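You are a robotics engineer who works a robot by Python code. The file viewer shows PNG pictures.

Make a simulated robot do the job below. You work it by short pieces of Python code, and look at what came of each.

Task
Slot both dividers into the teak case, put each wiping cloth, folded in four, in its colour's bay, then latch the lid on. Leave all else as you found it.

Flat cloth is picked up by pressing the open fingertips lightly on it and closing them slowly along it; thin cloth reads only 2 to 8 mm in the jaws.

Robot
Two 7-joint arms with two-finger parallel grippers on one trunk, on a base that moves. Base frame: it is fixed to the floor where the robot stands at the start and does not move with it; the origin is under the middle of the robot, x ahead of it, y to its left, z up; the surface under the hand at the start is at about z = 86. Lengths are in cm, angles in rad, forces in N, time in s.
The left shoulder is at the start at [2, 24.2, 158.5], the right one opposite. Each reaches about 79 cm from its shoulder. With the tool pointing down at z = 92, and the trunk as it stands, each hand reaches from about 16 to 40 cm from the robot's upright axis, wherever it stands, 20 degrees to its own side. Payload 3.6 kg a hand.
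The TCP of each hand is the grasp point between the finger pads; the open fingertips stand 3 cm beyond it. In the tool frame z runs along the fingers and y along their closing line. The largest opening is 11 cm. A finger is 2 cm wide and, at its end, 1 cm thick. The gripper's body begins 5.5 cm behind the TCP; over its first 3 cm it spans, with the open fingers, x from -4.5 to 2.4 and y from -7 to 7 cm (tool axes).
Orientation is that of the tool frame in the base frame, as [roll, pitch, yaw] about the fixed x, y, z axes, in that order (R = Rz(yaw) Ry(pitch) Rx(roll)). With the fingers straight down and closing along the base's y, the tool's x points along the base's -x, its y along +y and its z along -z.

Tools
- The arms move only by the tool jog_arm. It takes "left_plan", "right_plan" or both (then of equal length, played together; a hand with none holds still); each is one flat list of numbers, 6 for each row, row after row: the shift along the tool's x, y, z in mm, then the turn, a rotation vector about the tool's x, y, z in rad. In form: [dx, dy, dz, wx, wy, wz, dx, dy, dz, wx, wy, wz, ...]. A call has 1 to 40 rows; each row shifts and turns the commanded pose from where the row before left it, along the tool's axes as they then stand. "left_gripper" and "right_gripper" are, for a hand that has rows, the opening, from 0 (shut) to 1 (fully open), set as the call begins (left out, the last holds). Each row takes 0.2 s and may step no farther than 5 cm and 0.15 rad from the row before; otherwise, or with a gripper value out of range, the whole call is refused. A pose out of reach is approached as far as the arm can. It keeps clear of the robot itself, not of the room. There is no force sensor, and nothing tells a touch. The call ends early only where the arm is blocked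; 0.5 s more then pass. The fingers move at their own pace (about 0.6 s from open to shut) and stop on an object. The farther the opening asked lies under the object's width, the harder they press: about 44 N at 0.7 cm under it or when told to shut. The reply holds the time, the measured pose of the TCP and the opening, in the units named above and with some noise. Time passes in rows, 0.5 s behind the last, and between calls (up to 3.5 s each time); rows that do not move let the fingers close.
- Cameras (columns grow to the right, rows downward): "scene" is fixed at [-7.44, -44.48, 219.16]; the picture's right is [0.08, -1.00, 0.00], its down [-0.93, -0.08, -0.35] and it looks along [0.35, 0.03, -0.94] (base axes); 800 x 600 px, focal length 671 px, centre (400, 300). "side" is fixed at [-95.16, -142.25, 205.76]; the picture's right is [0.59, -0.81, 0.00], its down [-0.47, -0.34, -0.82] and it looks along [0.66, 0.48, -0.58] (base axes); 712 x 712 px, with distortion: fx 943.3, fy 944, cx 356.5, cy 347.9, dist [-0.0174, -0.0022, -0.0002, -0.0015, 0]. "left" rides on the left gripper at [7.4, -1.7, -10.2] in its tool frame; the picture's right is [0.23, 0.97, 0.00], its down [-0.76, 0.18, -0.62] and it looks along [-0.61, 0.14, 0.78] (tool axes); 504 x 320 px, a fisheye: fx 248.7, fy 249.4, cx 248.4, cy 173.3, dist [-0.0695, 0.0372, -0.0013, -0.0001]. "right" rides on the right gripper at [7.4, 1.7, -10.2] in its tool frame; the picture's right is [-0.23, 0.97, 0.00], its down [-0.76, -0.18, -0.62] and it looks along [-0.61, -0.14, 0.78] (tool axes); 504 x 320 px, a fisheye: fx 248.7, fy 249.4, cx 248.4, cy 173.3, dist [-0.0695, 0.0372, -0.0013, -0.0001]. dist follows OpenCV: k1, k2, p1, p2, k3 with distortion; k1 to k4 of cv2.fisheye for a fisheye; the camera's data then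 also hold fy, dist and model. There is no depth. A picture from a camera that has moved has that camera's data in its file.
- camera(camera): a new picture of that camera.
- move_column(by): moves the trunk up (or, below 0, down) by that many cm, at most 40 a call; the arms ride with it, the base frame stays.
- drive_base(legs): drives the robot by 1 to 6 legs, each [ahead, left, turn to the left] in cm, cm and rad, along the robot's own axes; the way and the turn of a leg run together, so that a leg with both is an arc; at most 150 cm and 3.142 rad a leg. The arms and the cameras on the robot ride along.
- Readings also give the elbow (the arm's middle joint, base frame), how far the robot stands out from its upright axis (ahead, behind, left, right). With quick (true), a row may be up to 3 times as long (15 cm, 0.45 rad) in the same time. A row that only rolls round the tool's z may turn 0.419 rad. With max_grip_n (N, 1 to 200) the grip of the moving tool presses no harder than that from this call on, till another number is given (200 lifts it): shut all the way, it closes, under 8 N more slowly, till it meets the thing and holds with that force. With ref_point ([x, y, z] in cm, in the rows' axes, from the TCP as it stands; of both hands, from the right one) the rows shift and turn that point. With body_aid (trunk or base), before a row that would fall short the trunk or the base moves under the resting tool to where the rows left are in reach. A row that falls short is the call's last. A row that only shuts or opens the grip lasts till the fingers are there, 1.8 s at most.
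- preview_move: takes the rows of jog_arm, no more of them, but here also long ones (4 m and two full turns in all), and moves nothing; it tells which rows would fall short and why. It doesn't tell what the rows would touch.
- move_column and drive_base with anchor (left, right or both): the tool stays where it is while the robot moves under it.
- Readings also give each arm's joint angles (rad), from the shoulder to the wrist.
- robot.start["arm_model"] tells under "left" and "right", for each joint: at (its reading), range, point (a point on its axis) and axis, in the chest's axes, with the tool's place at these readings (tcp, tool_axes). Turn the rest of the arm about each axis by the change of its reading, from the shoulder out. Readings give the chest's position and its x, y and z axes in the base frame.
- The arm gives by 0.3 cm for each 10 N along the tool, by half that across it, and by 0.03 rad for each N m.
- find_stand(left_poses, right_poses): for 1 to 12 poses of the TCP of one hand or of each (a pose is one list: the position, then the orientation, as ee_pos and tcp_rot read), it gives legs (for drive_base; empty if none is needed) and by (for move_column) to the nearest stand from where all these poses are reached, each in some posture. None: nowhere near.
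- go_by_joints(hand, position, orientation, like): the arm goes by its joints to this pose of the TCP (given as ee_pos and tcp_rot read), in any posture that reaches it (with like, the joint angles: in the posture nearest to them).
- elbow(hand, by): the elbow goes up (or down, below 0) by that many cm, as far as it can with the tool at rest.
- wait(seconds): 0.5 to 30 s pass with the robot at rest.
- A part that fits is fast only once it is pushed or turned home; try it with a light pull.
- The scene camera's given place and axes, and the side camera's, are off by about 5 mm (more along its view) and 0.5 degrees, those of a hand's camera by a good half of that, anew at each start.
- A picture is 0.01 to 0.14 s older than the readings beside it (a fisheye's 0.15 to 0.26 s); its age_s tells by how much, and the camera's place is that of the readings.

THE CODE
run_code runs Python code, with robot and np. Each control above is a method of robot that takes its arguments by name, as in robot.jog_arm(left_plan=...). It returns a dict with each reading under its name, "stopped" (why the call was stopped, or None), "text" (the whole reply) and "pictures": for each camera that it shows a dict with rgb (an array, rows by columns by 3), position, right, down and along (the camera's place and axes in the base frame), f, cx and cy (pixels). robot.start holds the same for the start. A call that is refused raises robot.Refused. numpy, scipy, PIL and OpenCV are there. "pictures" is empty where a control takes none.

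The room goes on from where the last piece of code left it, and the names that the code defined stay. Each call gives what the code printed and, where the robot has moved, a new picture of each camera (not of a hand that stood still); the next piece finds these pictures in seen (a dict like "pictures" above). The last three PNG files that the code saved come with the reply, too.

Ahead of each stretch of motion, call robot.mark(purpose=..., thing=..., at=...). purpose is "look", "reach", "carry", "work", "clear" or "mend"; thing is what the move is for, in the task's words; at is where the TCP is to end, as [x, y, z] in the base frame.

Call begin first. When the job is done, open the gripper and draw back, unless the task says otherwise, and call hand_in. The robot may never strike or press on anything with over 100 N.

Request:
begin()

```text
The code runs in /workdir/runs/start0.
clock: 0.0
left_ee_pos: [33.33, 41.28, 122.6]
left_tcp_rot: [3.141, -0.001, 3.141]
left_width: 11.01
left_joint angles: [0.241, 1.215, -0.555, 1.913, 1.662, -1.705, 1.037]
left_elbow: [7.38, 52.79, 147.13]
right_ee_pos: [37.11, -29.57, 109.72]
right_tcp_rot: [-3.141, -0.001, 3.141]
right_width: 11.01
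right_joint angles: [0.147, -0.11, 0.291, 1.585, 2.285, 2.089, 2.138]
right_elbow: [9.18, -21.66, 128.01]
trunk travel left (down, up): [-69.8, 6.5]
robot x, y, heading: [0.08, -0.17, -0.008]
stands out: [43.0, 30.0, 60.3, 36.5]
chest position: [-0.07, -0.01, 158.53]
chest axes: [[1.0, 0.0, -0.0014], [0.0, 1.0, -0.0001], [0.0014, 0.0001, 1.0]]
at 0 s; pictures: scene, right, left, side
```

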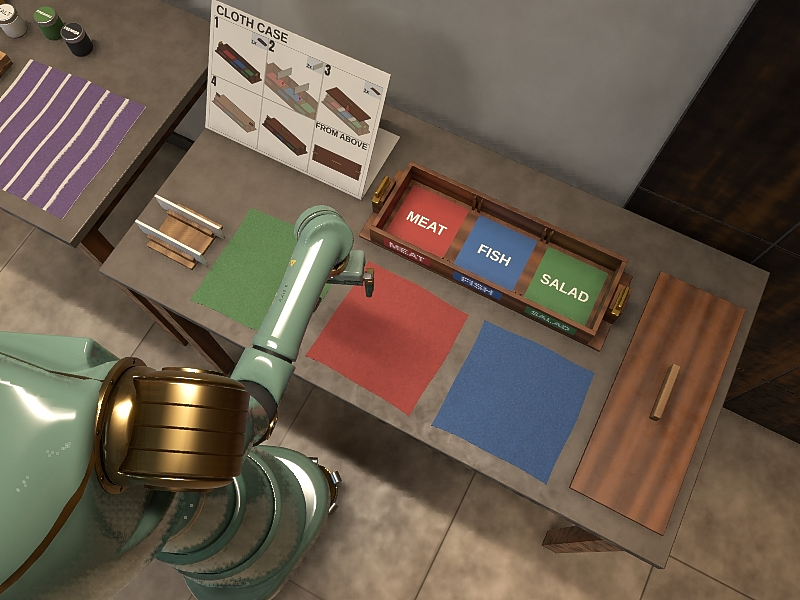

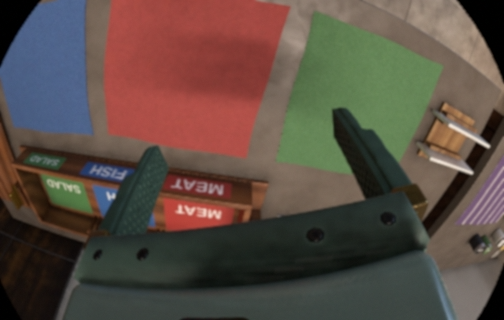

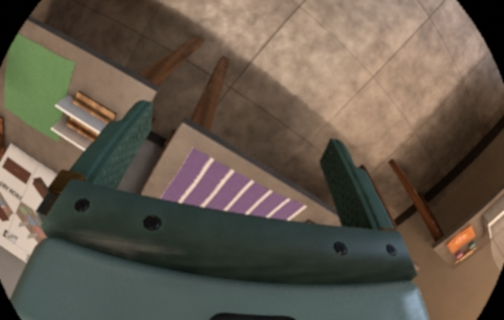

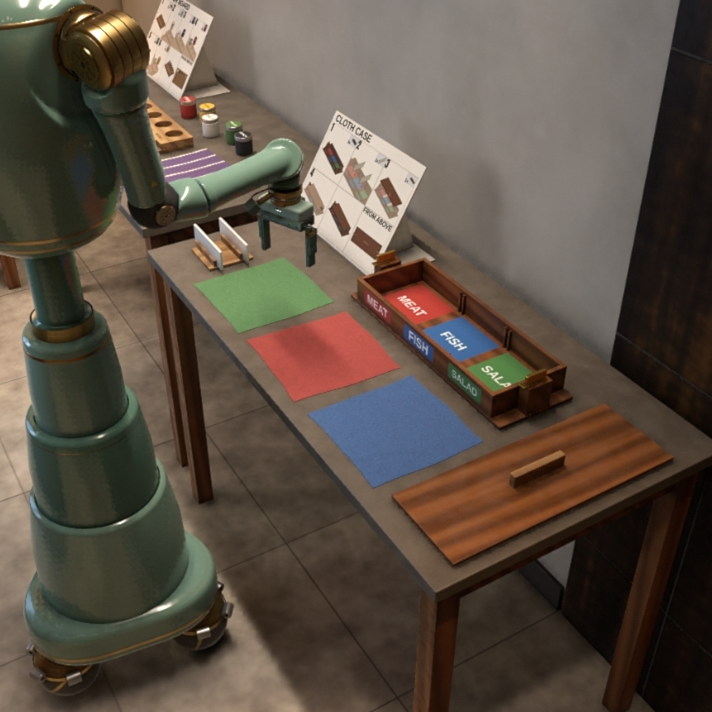

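```python
import json, os
from PIL import Image
print(os.getcwd(), os.listdir('.'))
print({k:(v if k not in('pictures','text') else None) for k,v in robot.start.items()})
for k,p in robot.start['pictures'].items():
    print(k,{a:(b if a!='rgb' else b.shape) for a,b in p.items()})
def crop(p,box,s,name):
    im=Image.fromarray(p['rgb'] if isinstance(p,dict) else p).crop(box); im=im.resize((int(im.width*s),int(im.height*s)),Image.LANCZOS); im.save(name)
P0=robot.start['pictures']
crop(P0['scene'],(195,0,410,210),5,'a.png')
crop(P0['scene'],(350,150,660,370),4,'b.png')
crop(P0['side'],(290,100,600,440),3.5,'c.png')
```

```text
/workdir/runs/start0 ['now.json', '.link', '.new', '.mark', '.shown', 'printed.txt', 'pics']
{'stopped': None, 'text': None, 'clock': 0.0, 'left_ee_pos': [33.33, 41.28, 122.6], 'left_tcp_rot': [3.141, -0.001, 3.141], 'left_width': 11.01, 'left_joint angles': [0.241, 1.215, -0.555, 1.913, 1.662, -1.705, 1.037], 'left_elbow': [7.38, 52.79, 147.13], 'right_ee_pos': [37.11, -29.57, 109.72], 'right_tcp_rot': [-3.141, -0.001, 3.141], 'right_width': 11.01, 'right_joint angles': [0.147, -0.11, 0.291, 1.585, 2.285, 2.089, 2.138], 'right_elbow': [9.18, -21.66, 128.01], 'trunk travel left (down, up)': [-69.8, 6.5], 'robot x, y, heading': [0.08, -0.17, -0.008], 'stands out': [43.0, 30.0, 60.3, 36.5], 'chest position': [-0.07, -0.01, 158.53], 'chest axes': [[1.0, 0.0, -0.0014], [0.0, 1.0, -0.0001], [0.0014, 0.0001, 1.0]], 'pictures': None, 'arm_model': {'left': {'at': [0.23998, 1.21527, -0.55536, 1.91358, 1.66086, -1.70588, 1.0369], 'range': [[-1.15192, 2.96706], [-0.40143, 2.56563], [-2.56563, 2.56563], [0.03491, 2.51327], [-2.86234, 2.86234], [-2.86234, 2.86234], [-3.00197, 3.00197]], 'point': [[1.96, 17.35, 0.03], [1.96, 24.15, 0.03], [2.73, 32.93, -3.13], [7.29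, 52.86, -11.33], [16.37, 50.76, -13.89], [33.22, 41.21, -16.79], [33.23, 41.21, -22.29]], 'axis': [[0.0, -1.0, -0.0001], [0.9713, 0.0, 0.238], [-0.0828, -0.9375, 0.338], [-0.3225, -0.2957, -0.8992], [-0.8603, 0.4879, 0.1481], [-0.7457, -0.4413, 0.4991], [-0.0013, -0.0001, 1.0]], 'slides': [False, False, False, False, False, False, False], 'tcp': [33.24, 41.21, -35.79], 'tool_axes': [[-1.0, -0.0007, -0.0013], [-0.0007, 1.0, 0.0001], [0.0013, 0.0001, -1.0]]}, 'right': {'at': [0.14591, -0.10978, 0.29112, 1.58528, 2.28446, 2.08898, 2.13768], 'range': [[-1.15192, 2.96706], [-0.40143, 2.56563], [-2.56563, 2.56563], [0.03491, 2.51327], [-2.86234, 2.86234], [-2.86234, 2.86234], [-3.00197, 3.00197]], 'point': [[1.96, -17.39, 0.02], [1.96, -24.19, 0.02], [3.31, -23.17, -9.18], [9.25, -21.6, -30.34], [18.47, -23.94, -32.08], [37.08, -29.56, -29.67], [37.09, -29.55, -35.17]], 'axis': [[0.0, -1.0, -0.0001], [-0.9893, 0.0, -0.1457], [0.1448, 0.1097, -0.9834], [-0.2687, -0.9521, -0.1458], [0.9501, -0.2869, 0.1226], [0.7313, 0.4653, -0.4987], [0.0017, 0.0006, -1.0]], 'slides': [False, False, False, False, False, False, False], 'tcp': [37.11, -29.55, -48.67], 'tool_axes': [[-1.0, 0.0, -0.0017], [0.0, 1.0, 0.0006], [0.0017, 0.0006, -1.0]]}}}
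scene {'position': array([ -7.44, -44.48, 219.16]), 'right': array([ 0.0811, -0.9967,  0.    ]), 'down': array([-0.9328, -0.0759, -0.3523]), 'along': array([ 0.3511,  0.0286, -0.9359]), 'f': 671.0, 'cx': 400.0, 'cy': 300.0, 'age_s': 0.028, 'rgb': (600, 800, 3)}
right {'position': array([ 29.78, -27.94, 119.99]), 'right': array([0.2263, 0.9741, 0.0011]), 'down': array([ 0.7618, -0.1777,  0.6229]), 'along': array([ 0.607 , -0.1401, -0.7822]), 'f': 248.7, 'cx': 248.4, 'cy': 173.3, 'fy': 249.4, 'dist': array([-0.0695,  0.0372, -0.0013, -0.0001]), 'model': 'fisheye', 'age_s': 0.183, 'rgb': (320, 504, 3)}
left {'position': array([ 26.01,  39.6 , 132.9 ]), 'right': array([-0.2286,  0.9735,  0.0018]), 'down': array([0.7616, 0.1777, 0.6231]), 'along': array([ 0.6063,  0.1437, -0.7821]), 'f': 248.7, 'cx': 248.4, 'cy': 173.3, 'fy': 249.4, 'dist': array([-0.0695,  0.0372, -0.0013, -0.0001]), 'model': 'fisheye', 'age_s': 0.23, 'rgb': (320, 504, 3)}
side {'position': array([ -95.16, -142.25,  205.76]), 'right': array([ 0.5858, -0.8104,  0.    ]), 'down': array([-0.4684, -0.3386, -0.816 ]), 'along': array([ 0.6613,  0.4781, -0.578 ]), 'f': 943.3, 'cx': 356.5, 'cy': 347.9, 'fy': 944.0, 'dist': array([-0.0174, -0.0022, -0.0002, -0.0015,  0.    ]), 'model': 'radial', 'age_s': 0.026, 'rgb': (712, 712, 3)}
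at 0 s; pictures: a.png, b.png, c.png
```

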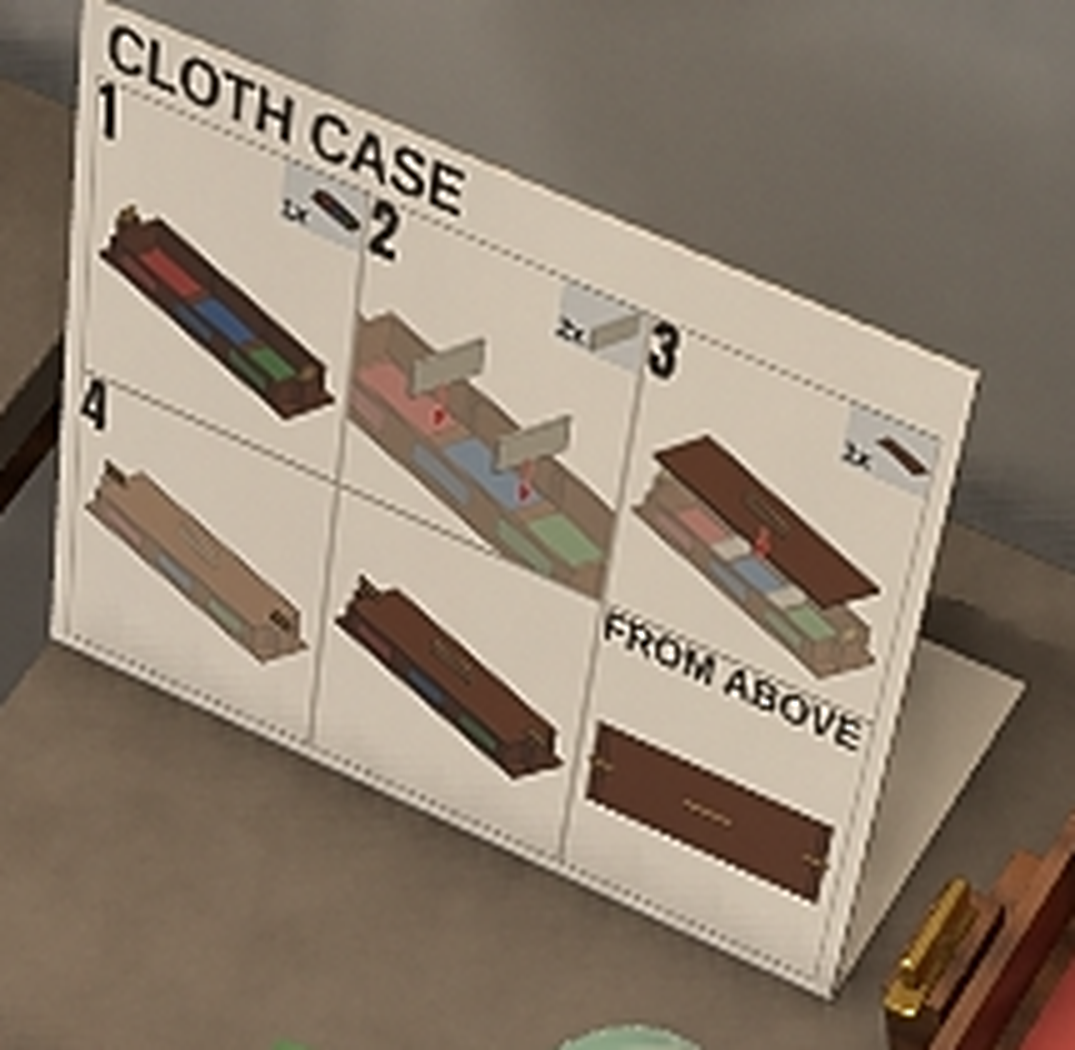

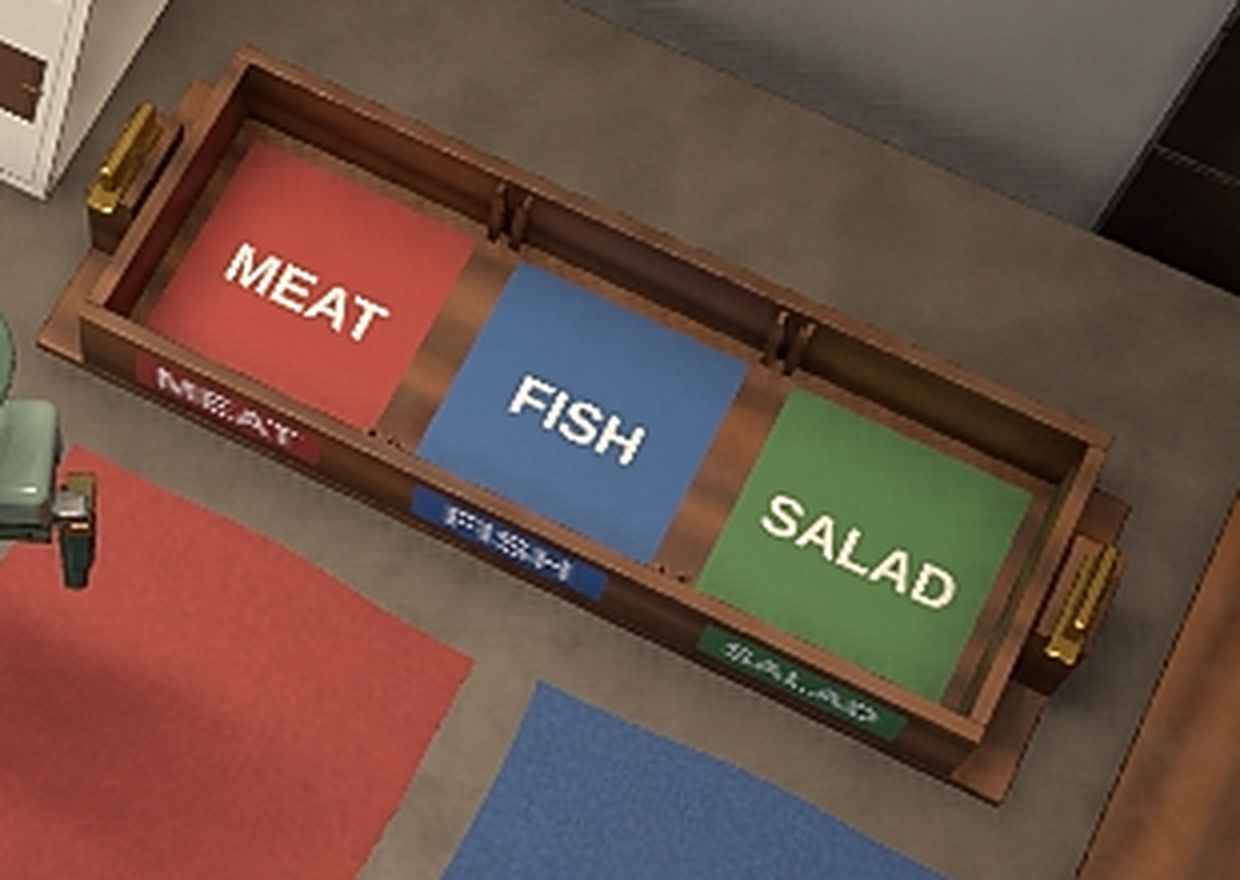

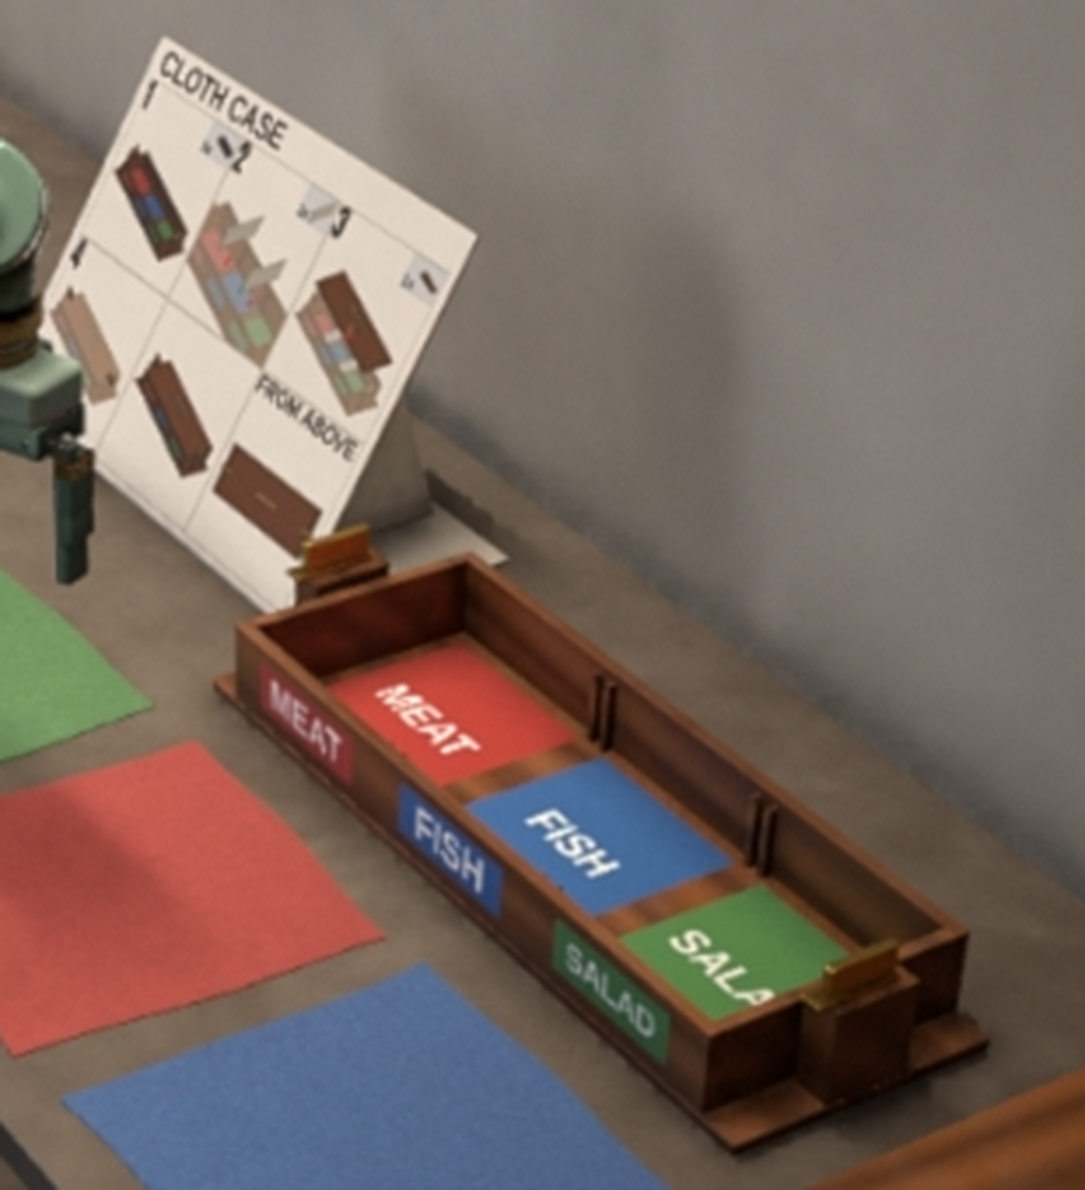

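```python
import cv2
from scipy.spatial.transform import Rotation as Ro
np.set_printoptions(precision=2,suppress=True,linewidth=160)
def Kof(p): return np.array([[p['f'],0,p['cx']],[0,p.get('fy',p['f']),p['cy']],[0,0,1.]])
def Rc(p): return np.array([p['right'],p['down'],p['along']],float)
def ray(p,uv):
    uv=np.array(uv,float).reshape(-1,1,2); K=Kof(p); m=p.get('model')
    if m=='fisheye': n=cv2.fisheye.undistortPoints(uv,K,np.array(p['dist'],float))
    elif m=='radial': n=cv2.undistortPoints(uv,K,np.array(p['dist'],float))
    else: n=cv2.undistortPoints(uv,K,None)
    n=n.reshape(-1,2); d=np.c_[n,np.ones(len(n))]@Rc(p)
    return d/np.linalg.norm(d,axis=1,keepdims=True)
def onz(p,uv,z):
    d=ray(p,uv); o=np.array(p['position'],float); t=(z-o[2])/d[:,2]
    r=o+d*t[:,None]; return r[0] if np.ndim(uv)==1 else r
def proj(p,X):
    X0=np.array(X,float); X=X0.reshape(-1,3); c=(X-p['position'])@Rc(p).T; K=Kof(p); m=p.get('model')
    if m=='fisheye':
        r=np.hypot(c[:,0],c[:,1]); th=np.arctan2(r,c[:,2]); k=p['dist']
        td=th*(1+k[0]*th**2+k[1]*th**4+k[2]*th**6+k[3]*th**8); s=td/np.maximum(r,1e-9)
        uv=np.c_[K[0,0]*c[:,0]*s+K[0,2],K[1,1]*c[:,1]*s+K[1,2]]
    else:
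        uv,_=cv2.projectPoints(c,np.zeros(3),np.zeros(3),K,np.array(p['dist'],float) if m=='radial' else None); uv=uv.reshape(-1,2)
    return uv[0] if X0.ndim==1 else uv
def tri(*obs):
    A=np.zeros((3,3));b=np.zeros(3)
    for p,uv in obs:
        d=ray(p,uv)[0]; M=np.eye(3)-np.outer(d,d); A+=M; b+=M@p['position']
    X=np.linalg.solve(A,b)
    return X,[proj(p,X)-np.array(uv) for p,uv in obs]
from PIL import ImageDraw
def zoom(p,box,s,name,pts=None,step=10,lines=None,gain=1.0):
    a=p['rgb'] if isinstance(p,dict) else p
    if gain!=1: a=(255*(a/255.)**(1/gain)).astype(np.uint8)
    im=Image.fromarray(a).crop(box); im=im.resize((int(im.width*s),int(im.height*s)),Image.BICUBIC); d=ImageDraw.Draw(im)
    f=lambda u,v:((u+.5-box[0])*s,(v+.5-box[1])*s)
    if step:
        for u in range((box[0]//step+1)*step,box[2],step):
            x,_=f(u,0); d.line([(x,0),(x,8)],fill='yellow'); d.text((x+2,8),str(u),fill='yellow')
        for v in range((box[1]//step+1)*step,box[3],step):
            _,y=f(0,v); d.line([(0,y),(8,y)],fill='yellow'); d.text((10,y-4),str(v),fill='yellow')
    if pts is not None:
        for u,v in np.reshape(pts,(-1,2)):
            x,y=f(u,v); d.ellipse([x-2,y-2,x+2,y+2],outline='cyan')
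    if lines is not None:
        for L in lines: d.line([f(u,v) for u,v in L],fill='cyan')
    if name: im.save(name)
    return im
zoom(P0['scene'],(120,180,240,280),10,'a.png')
zoom(P0['side'],(180,205,270,285),13,'b.png')
zoom(P0['right'],(400,80,504,190),10,'c.png')
```

```text
at 0 s; pictures: a.png, b.png, c.png
```

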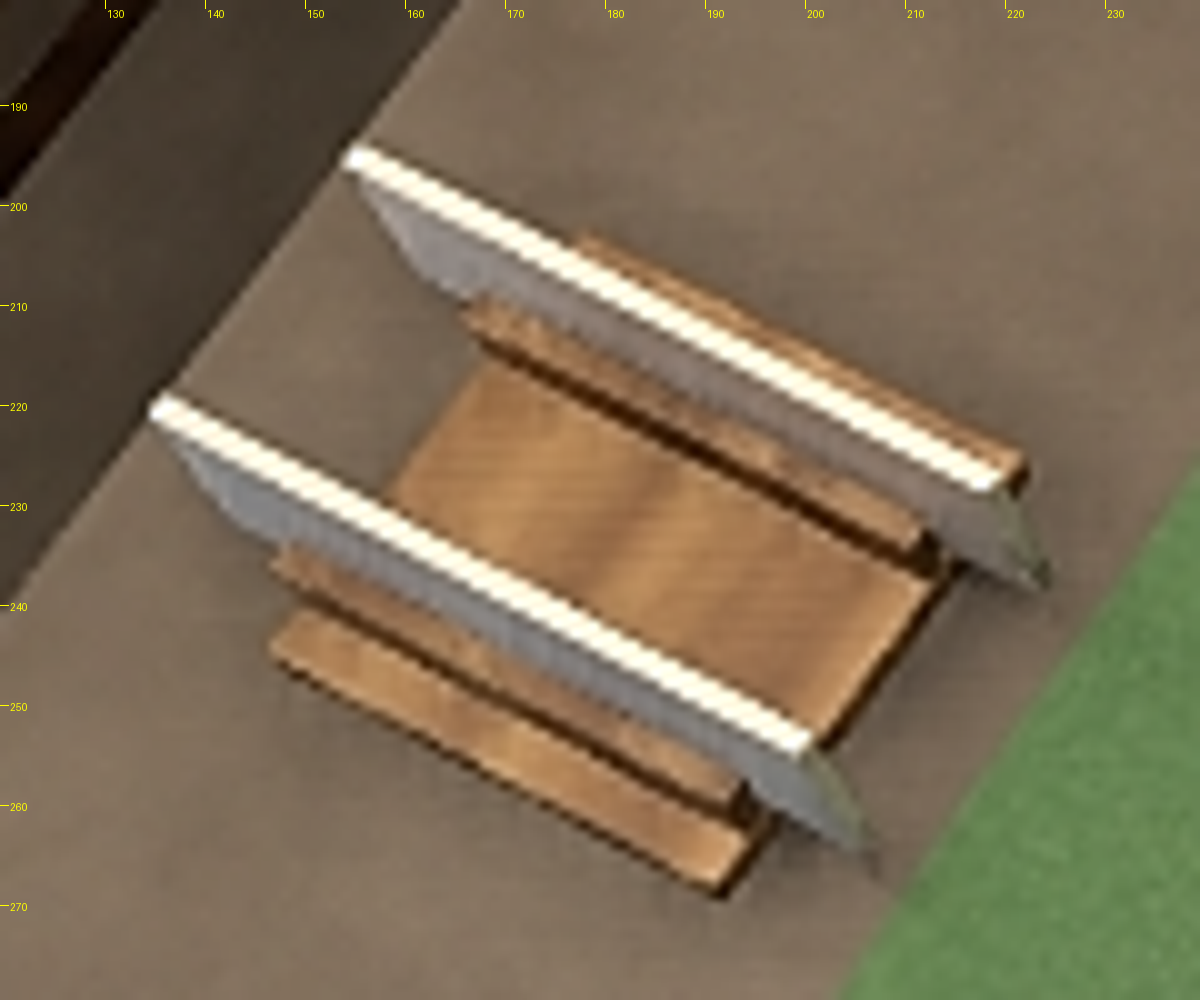

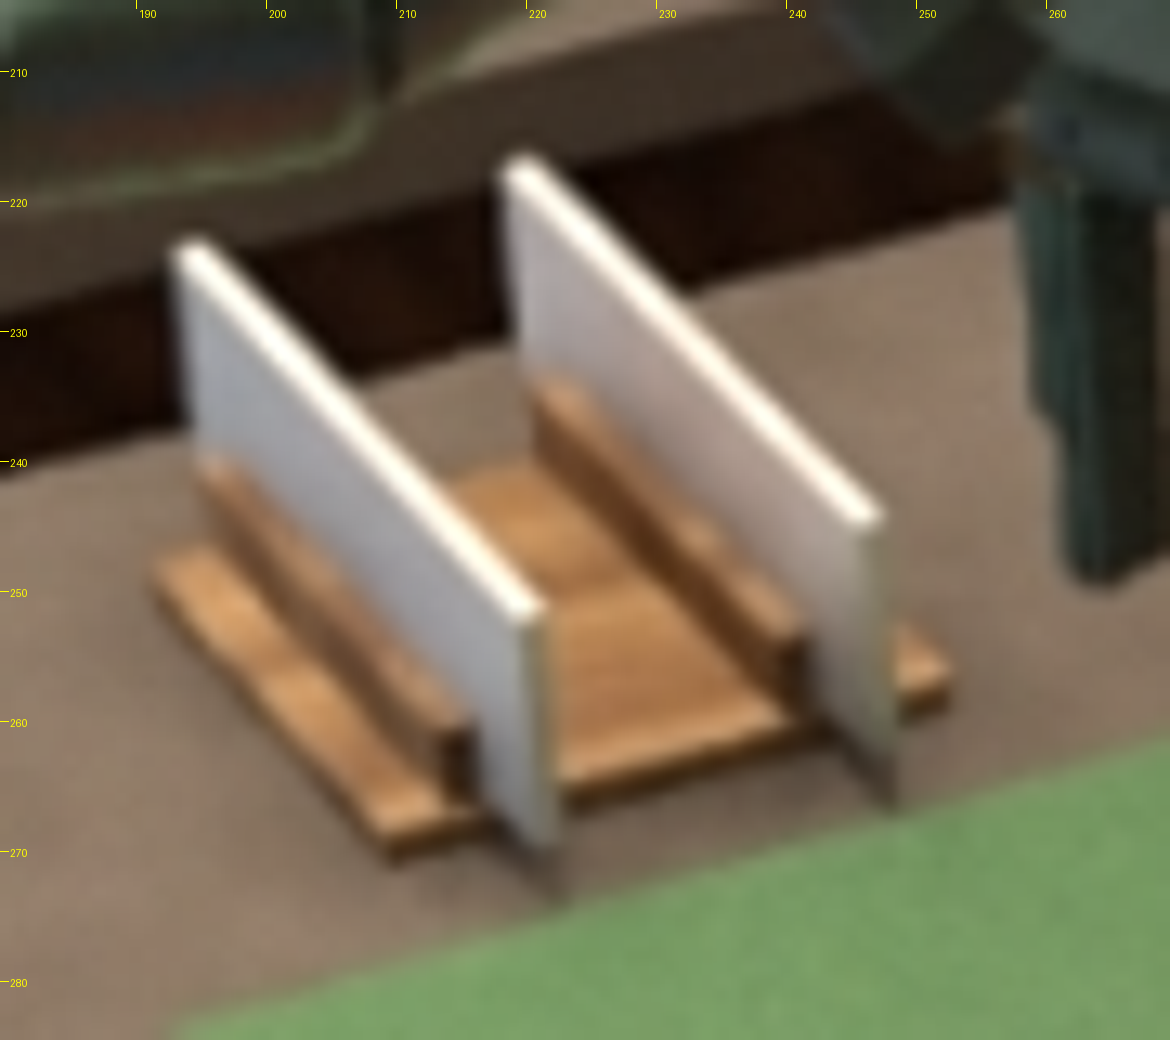

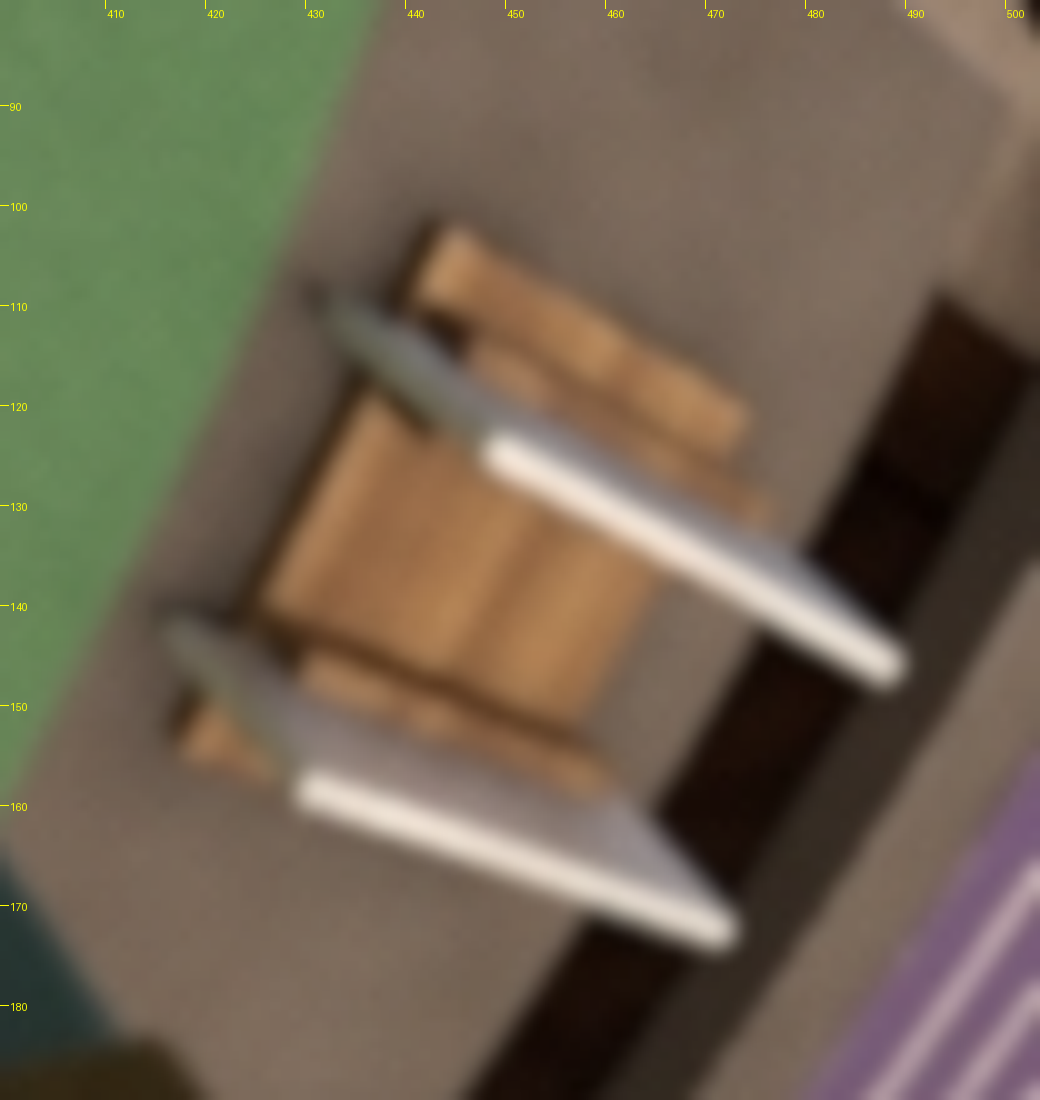

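```python
zoom(P0['scene'],(352,155,492,275),9,'a.png',gain=1.4)
zoom(P0['scene'],(515,220,645,360),9,'b.png',gain=1.4)
zoom(P0['side'],(440,315,580,440),9,'c.png',gain=1.4)
```

```text
at 0 s; pictures: a.png, b.png, c.png
```

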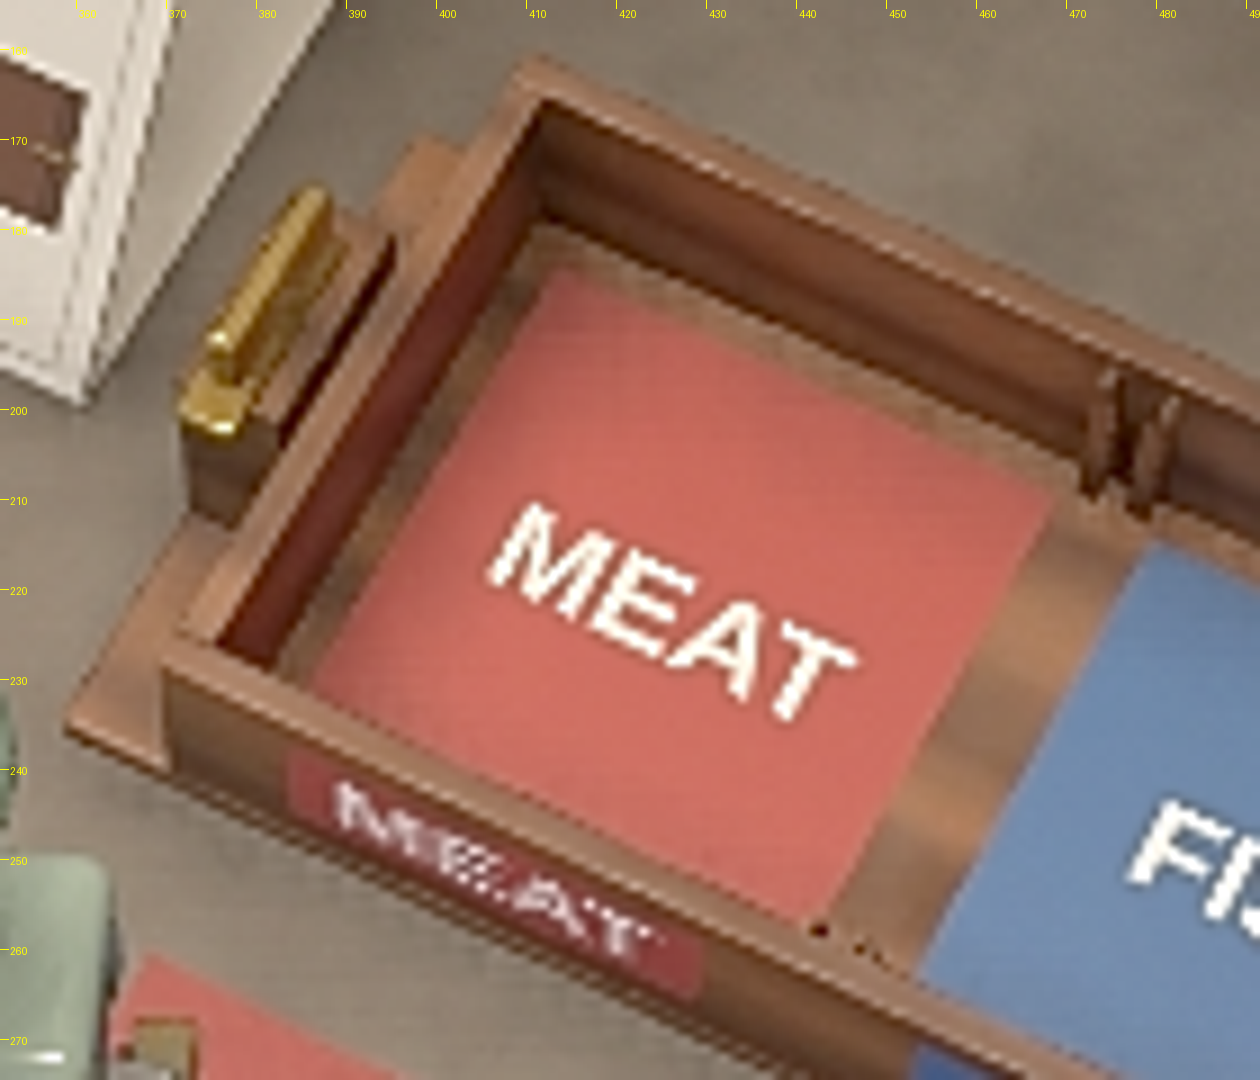

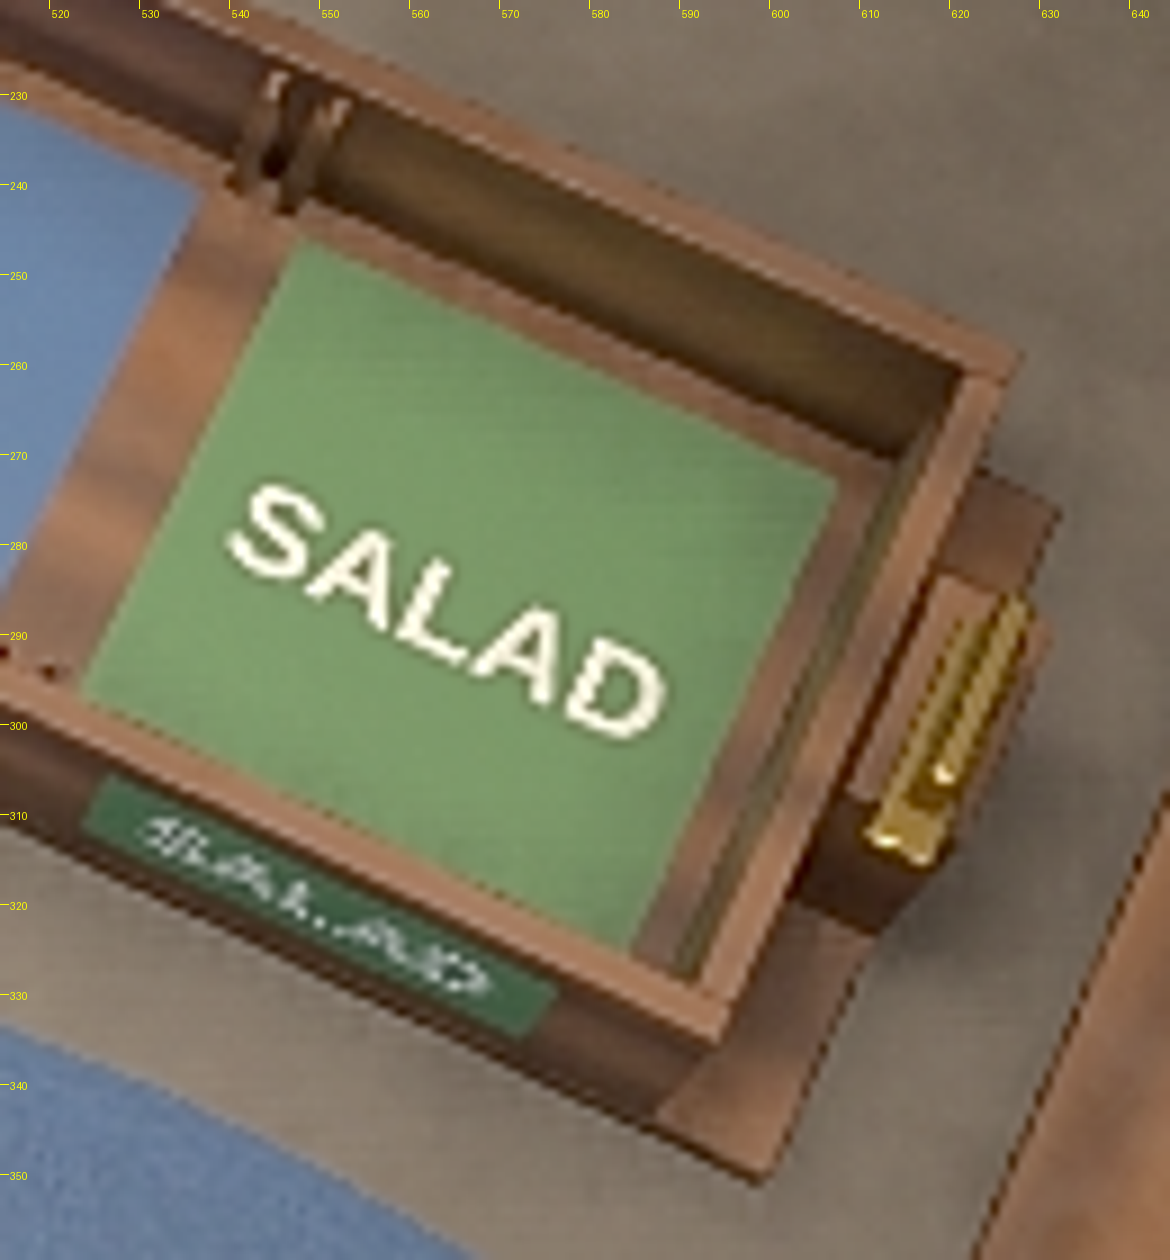

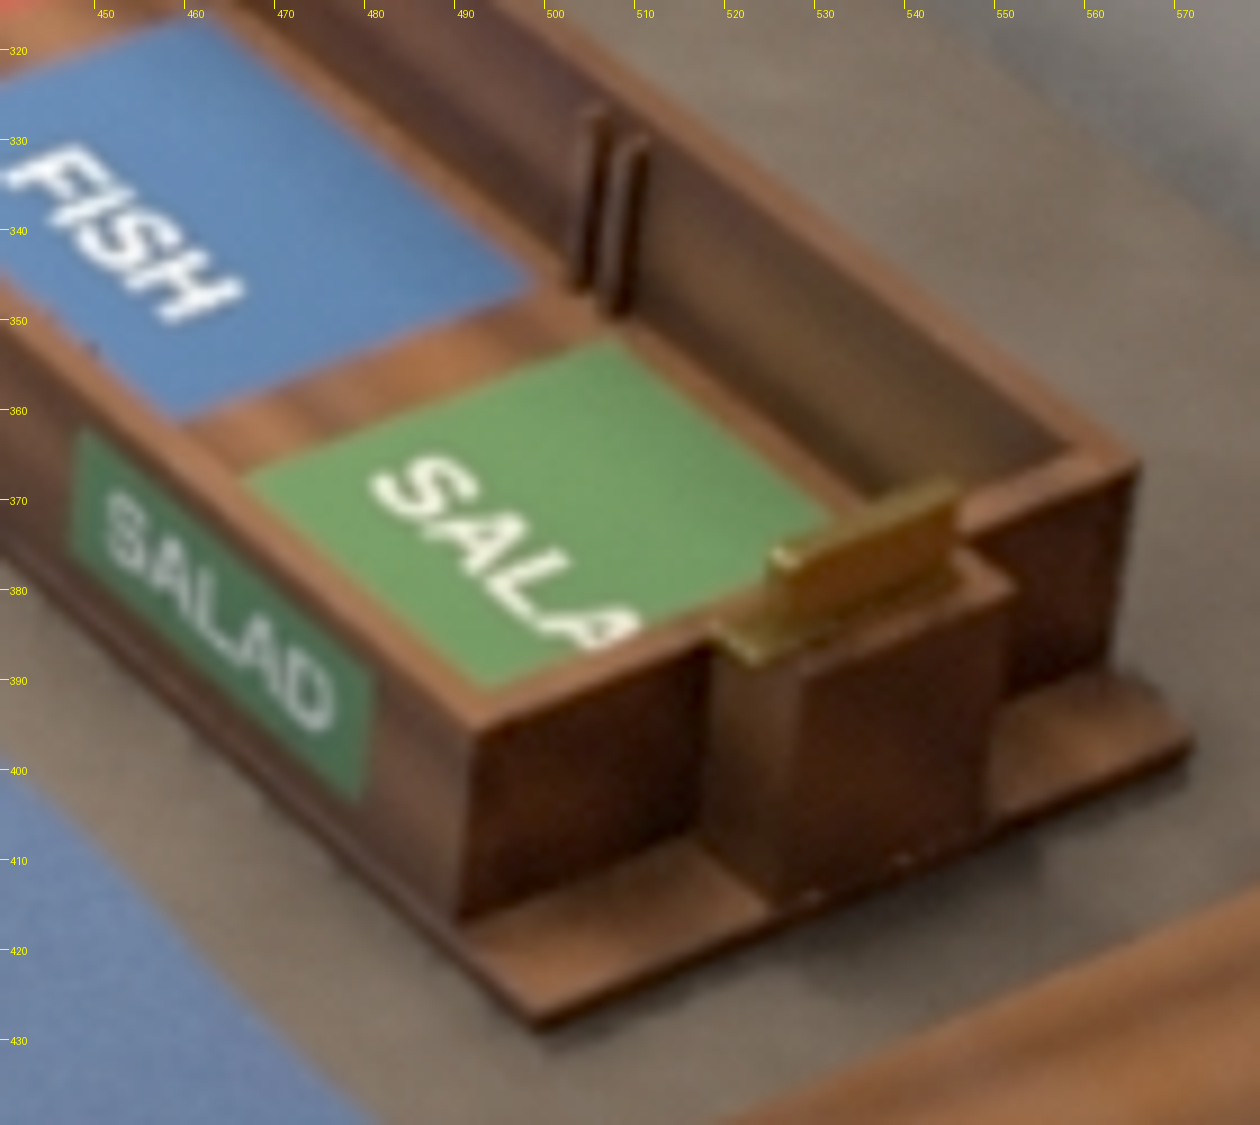

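```python
zoom(P0['side'],(342,240,482,350),9,'a.png',gain=1.4)
zoom(P0['side'],(380,390,712,620),3.6,'b.png',gain=1.3,step=20)
zoom(P0['scene'],(555,255,785,580),3.6,'c.png',gain=1.3,step=20)
```

```text
at 0 s; pictures: a.png, b.png, c.png
```

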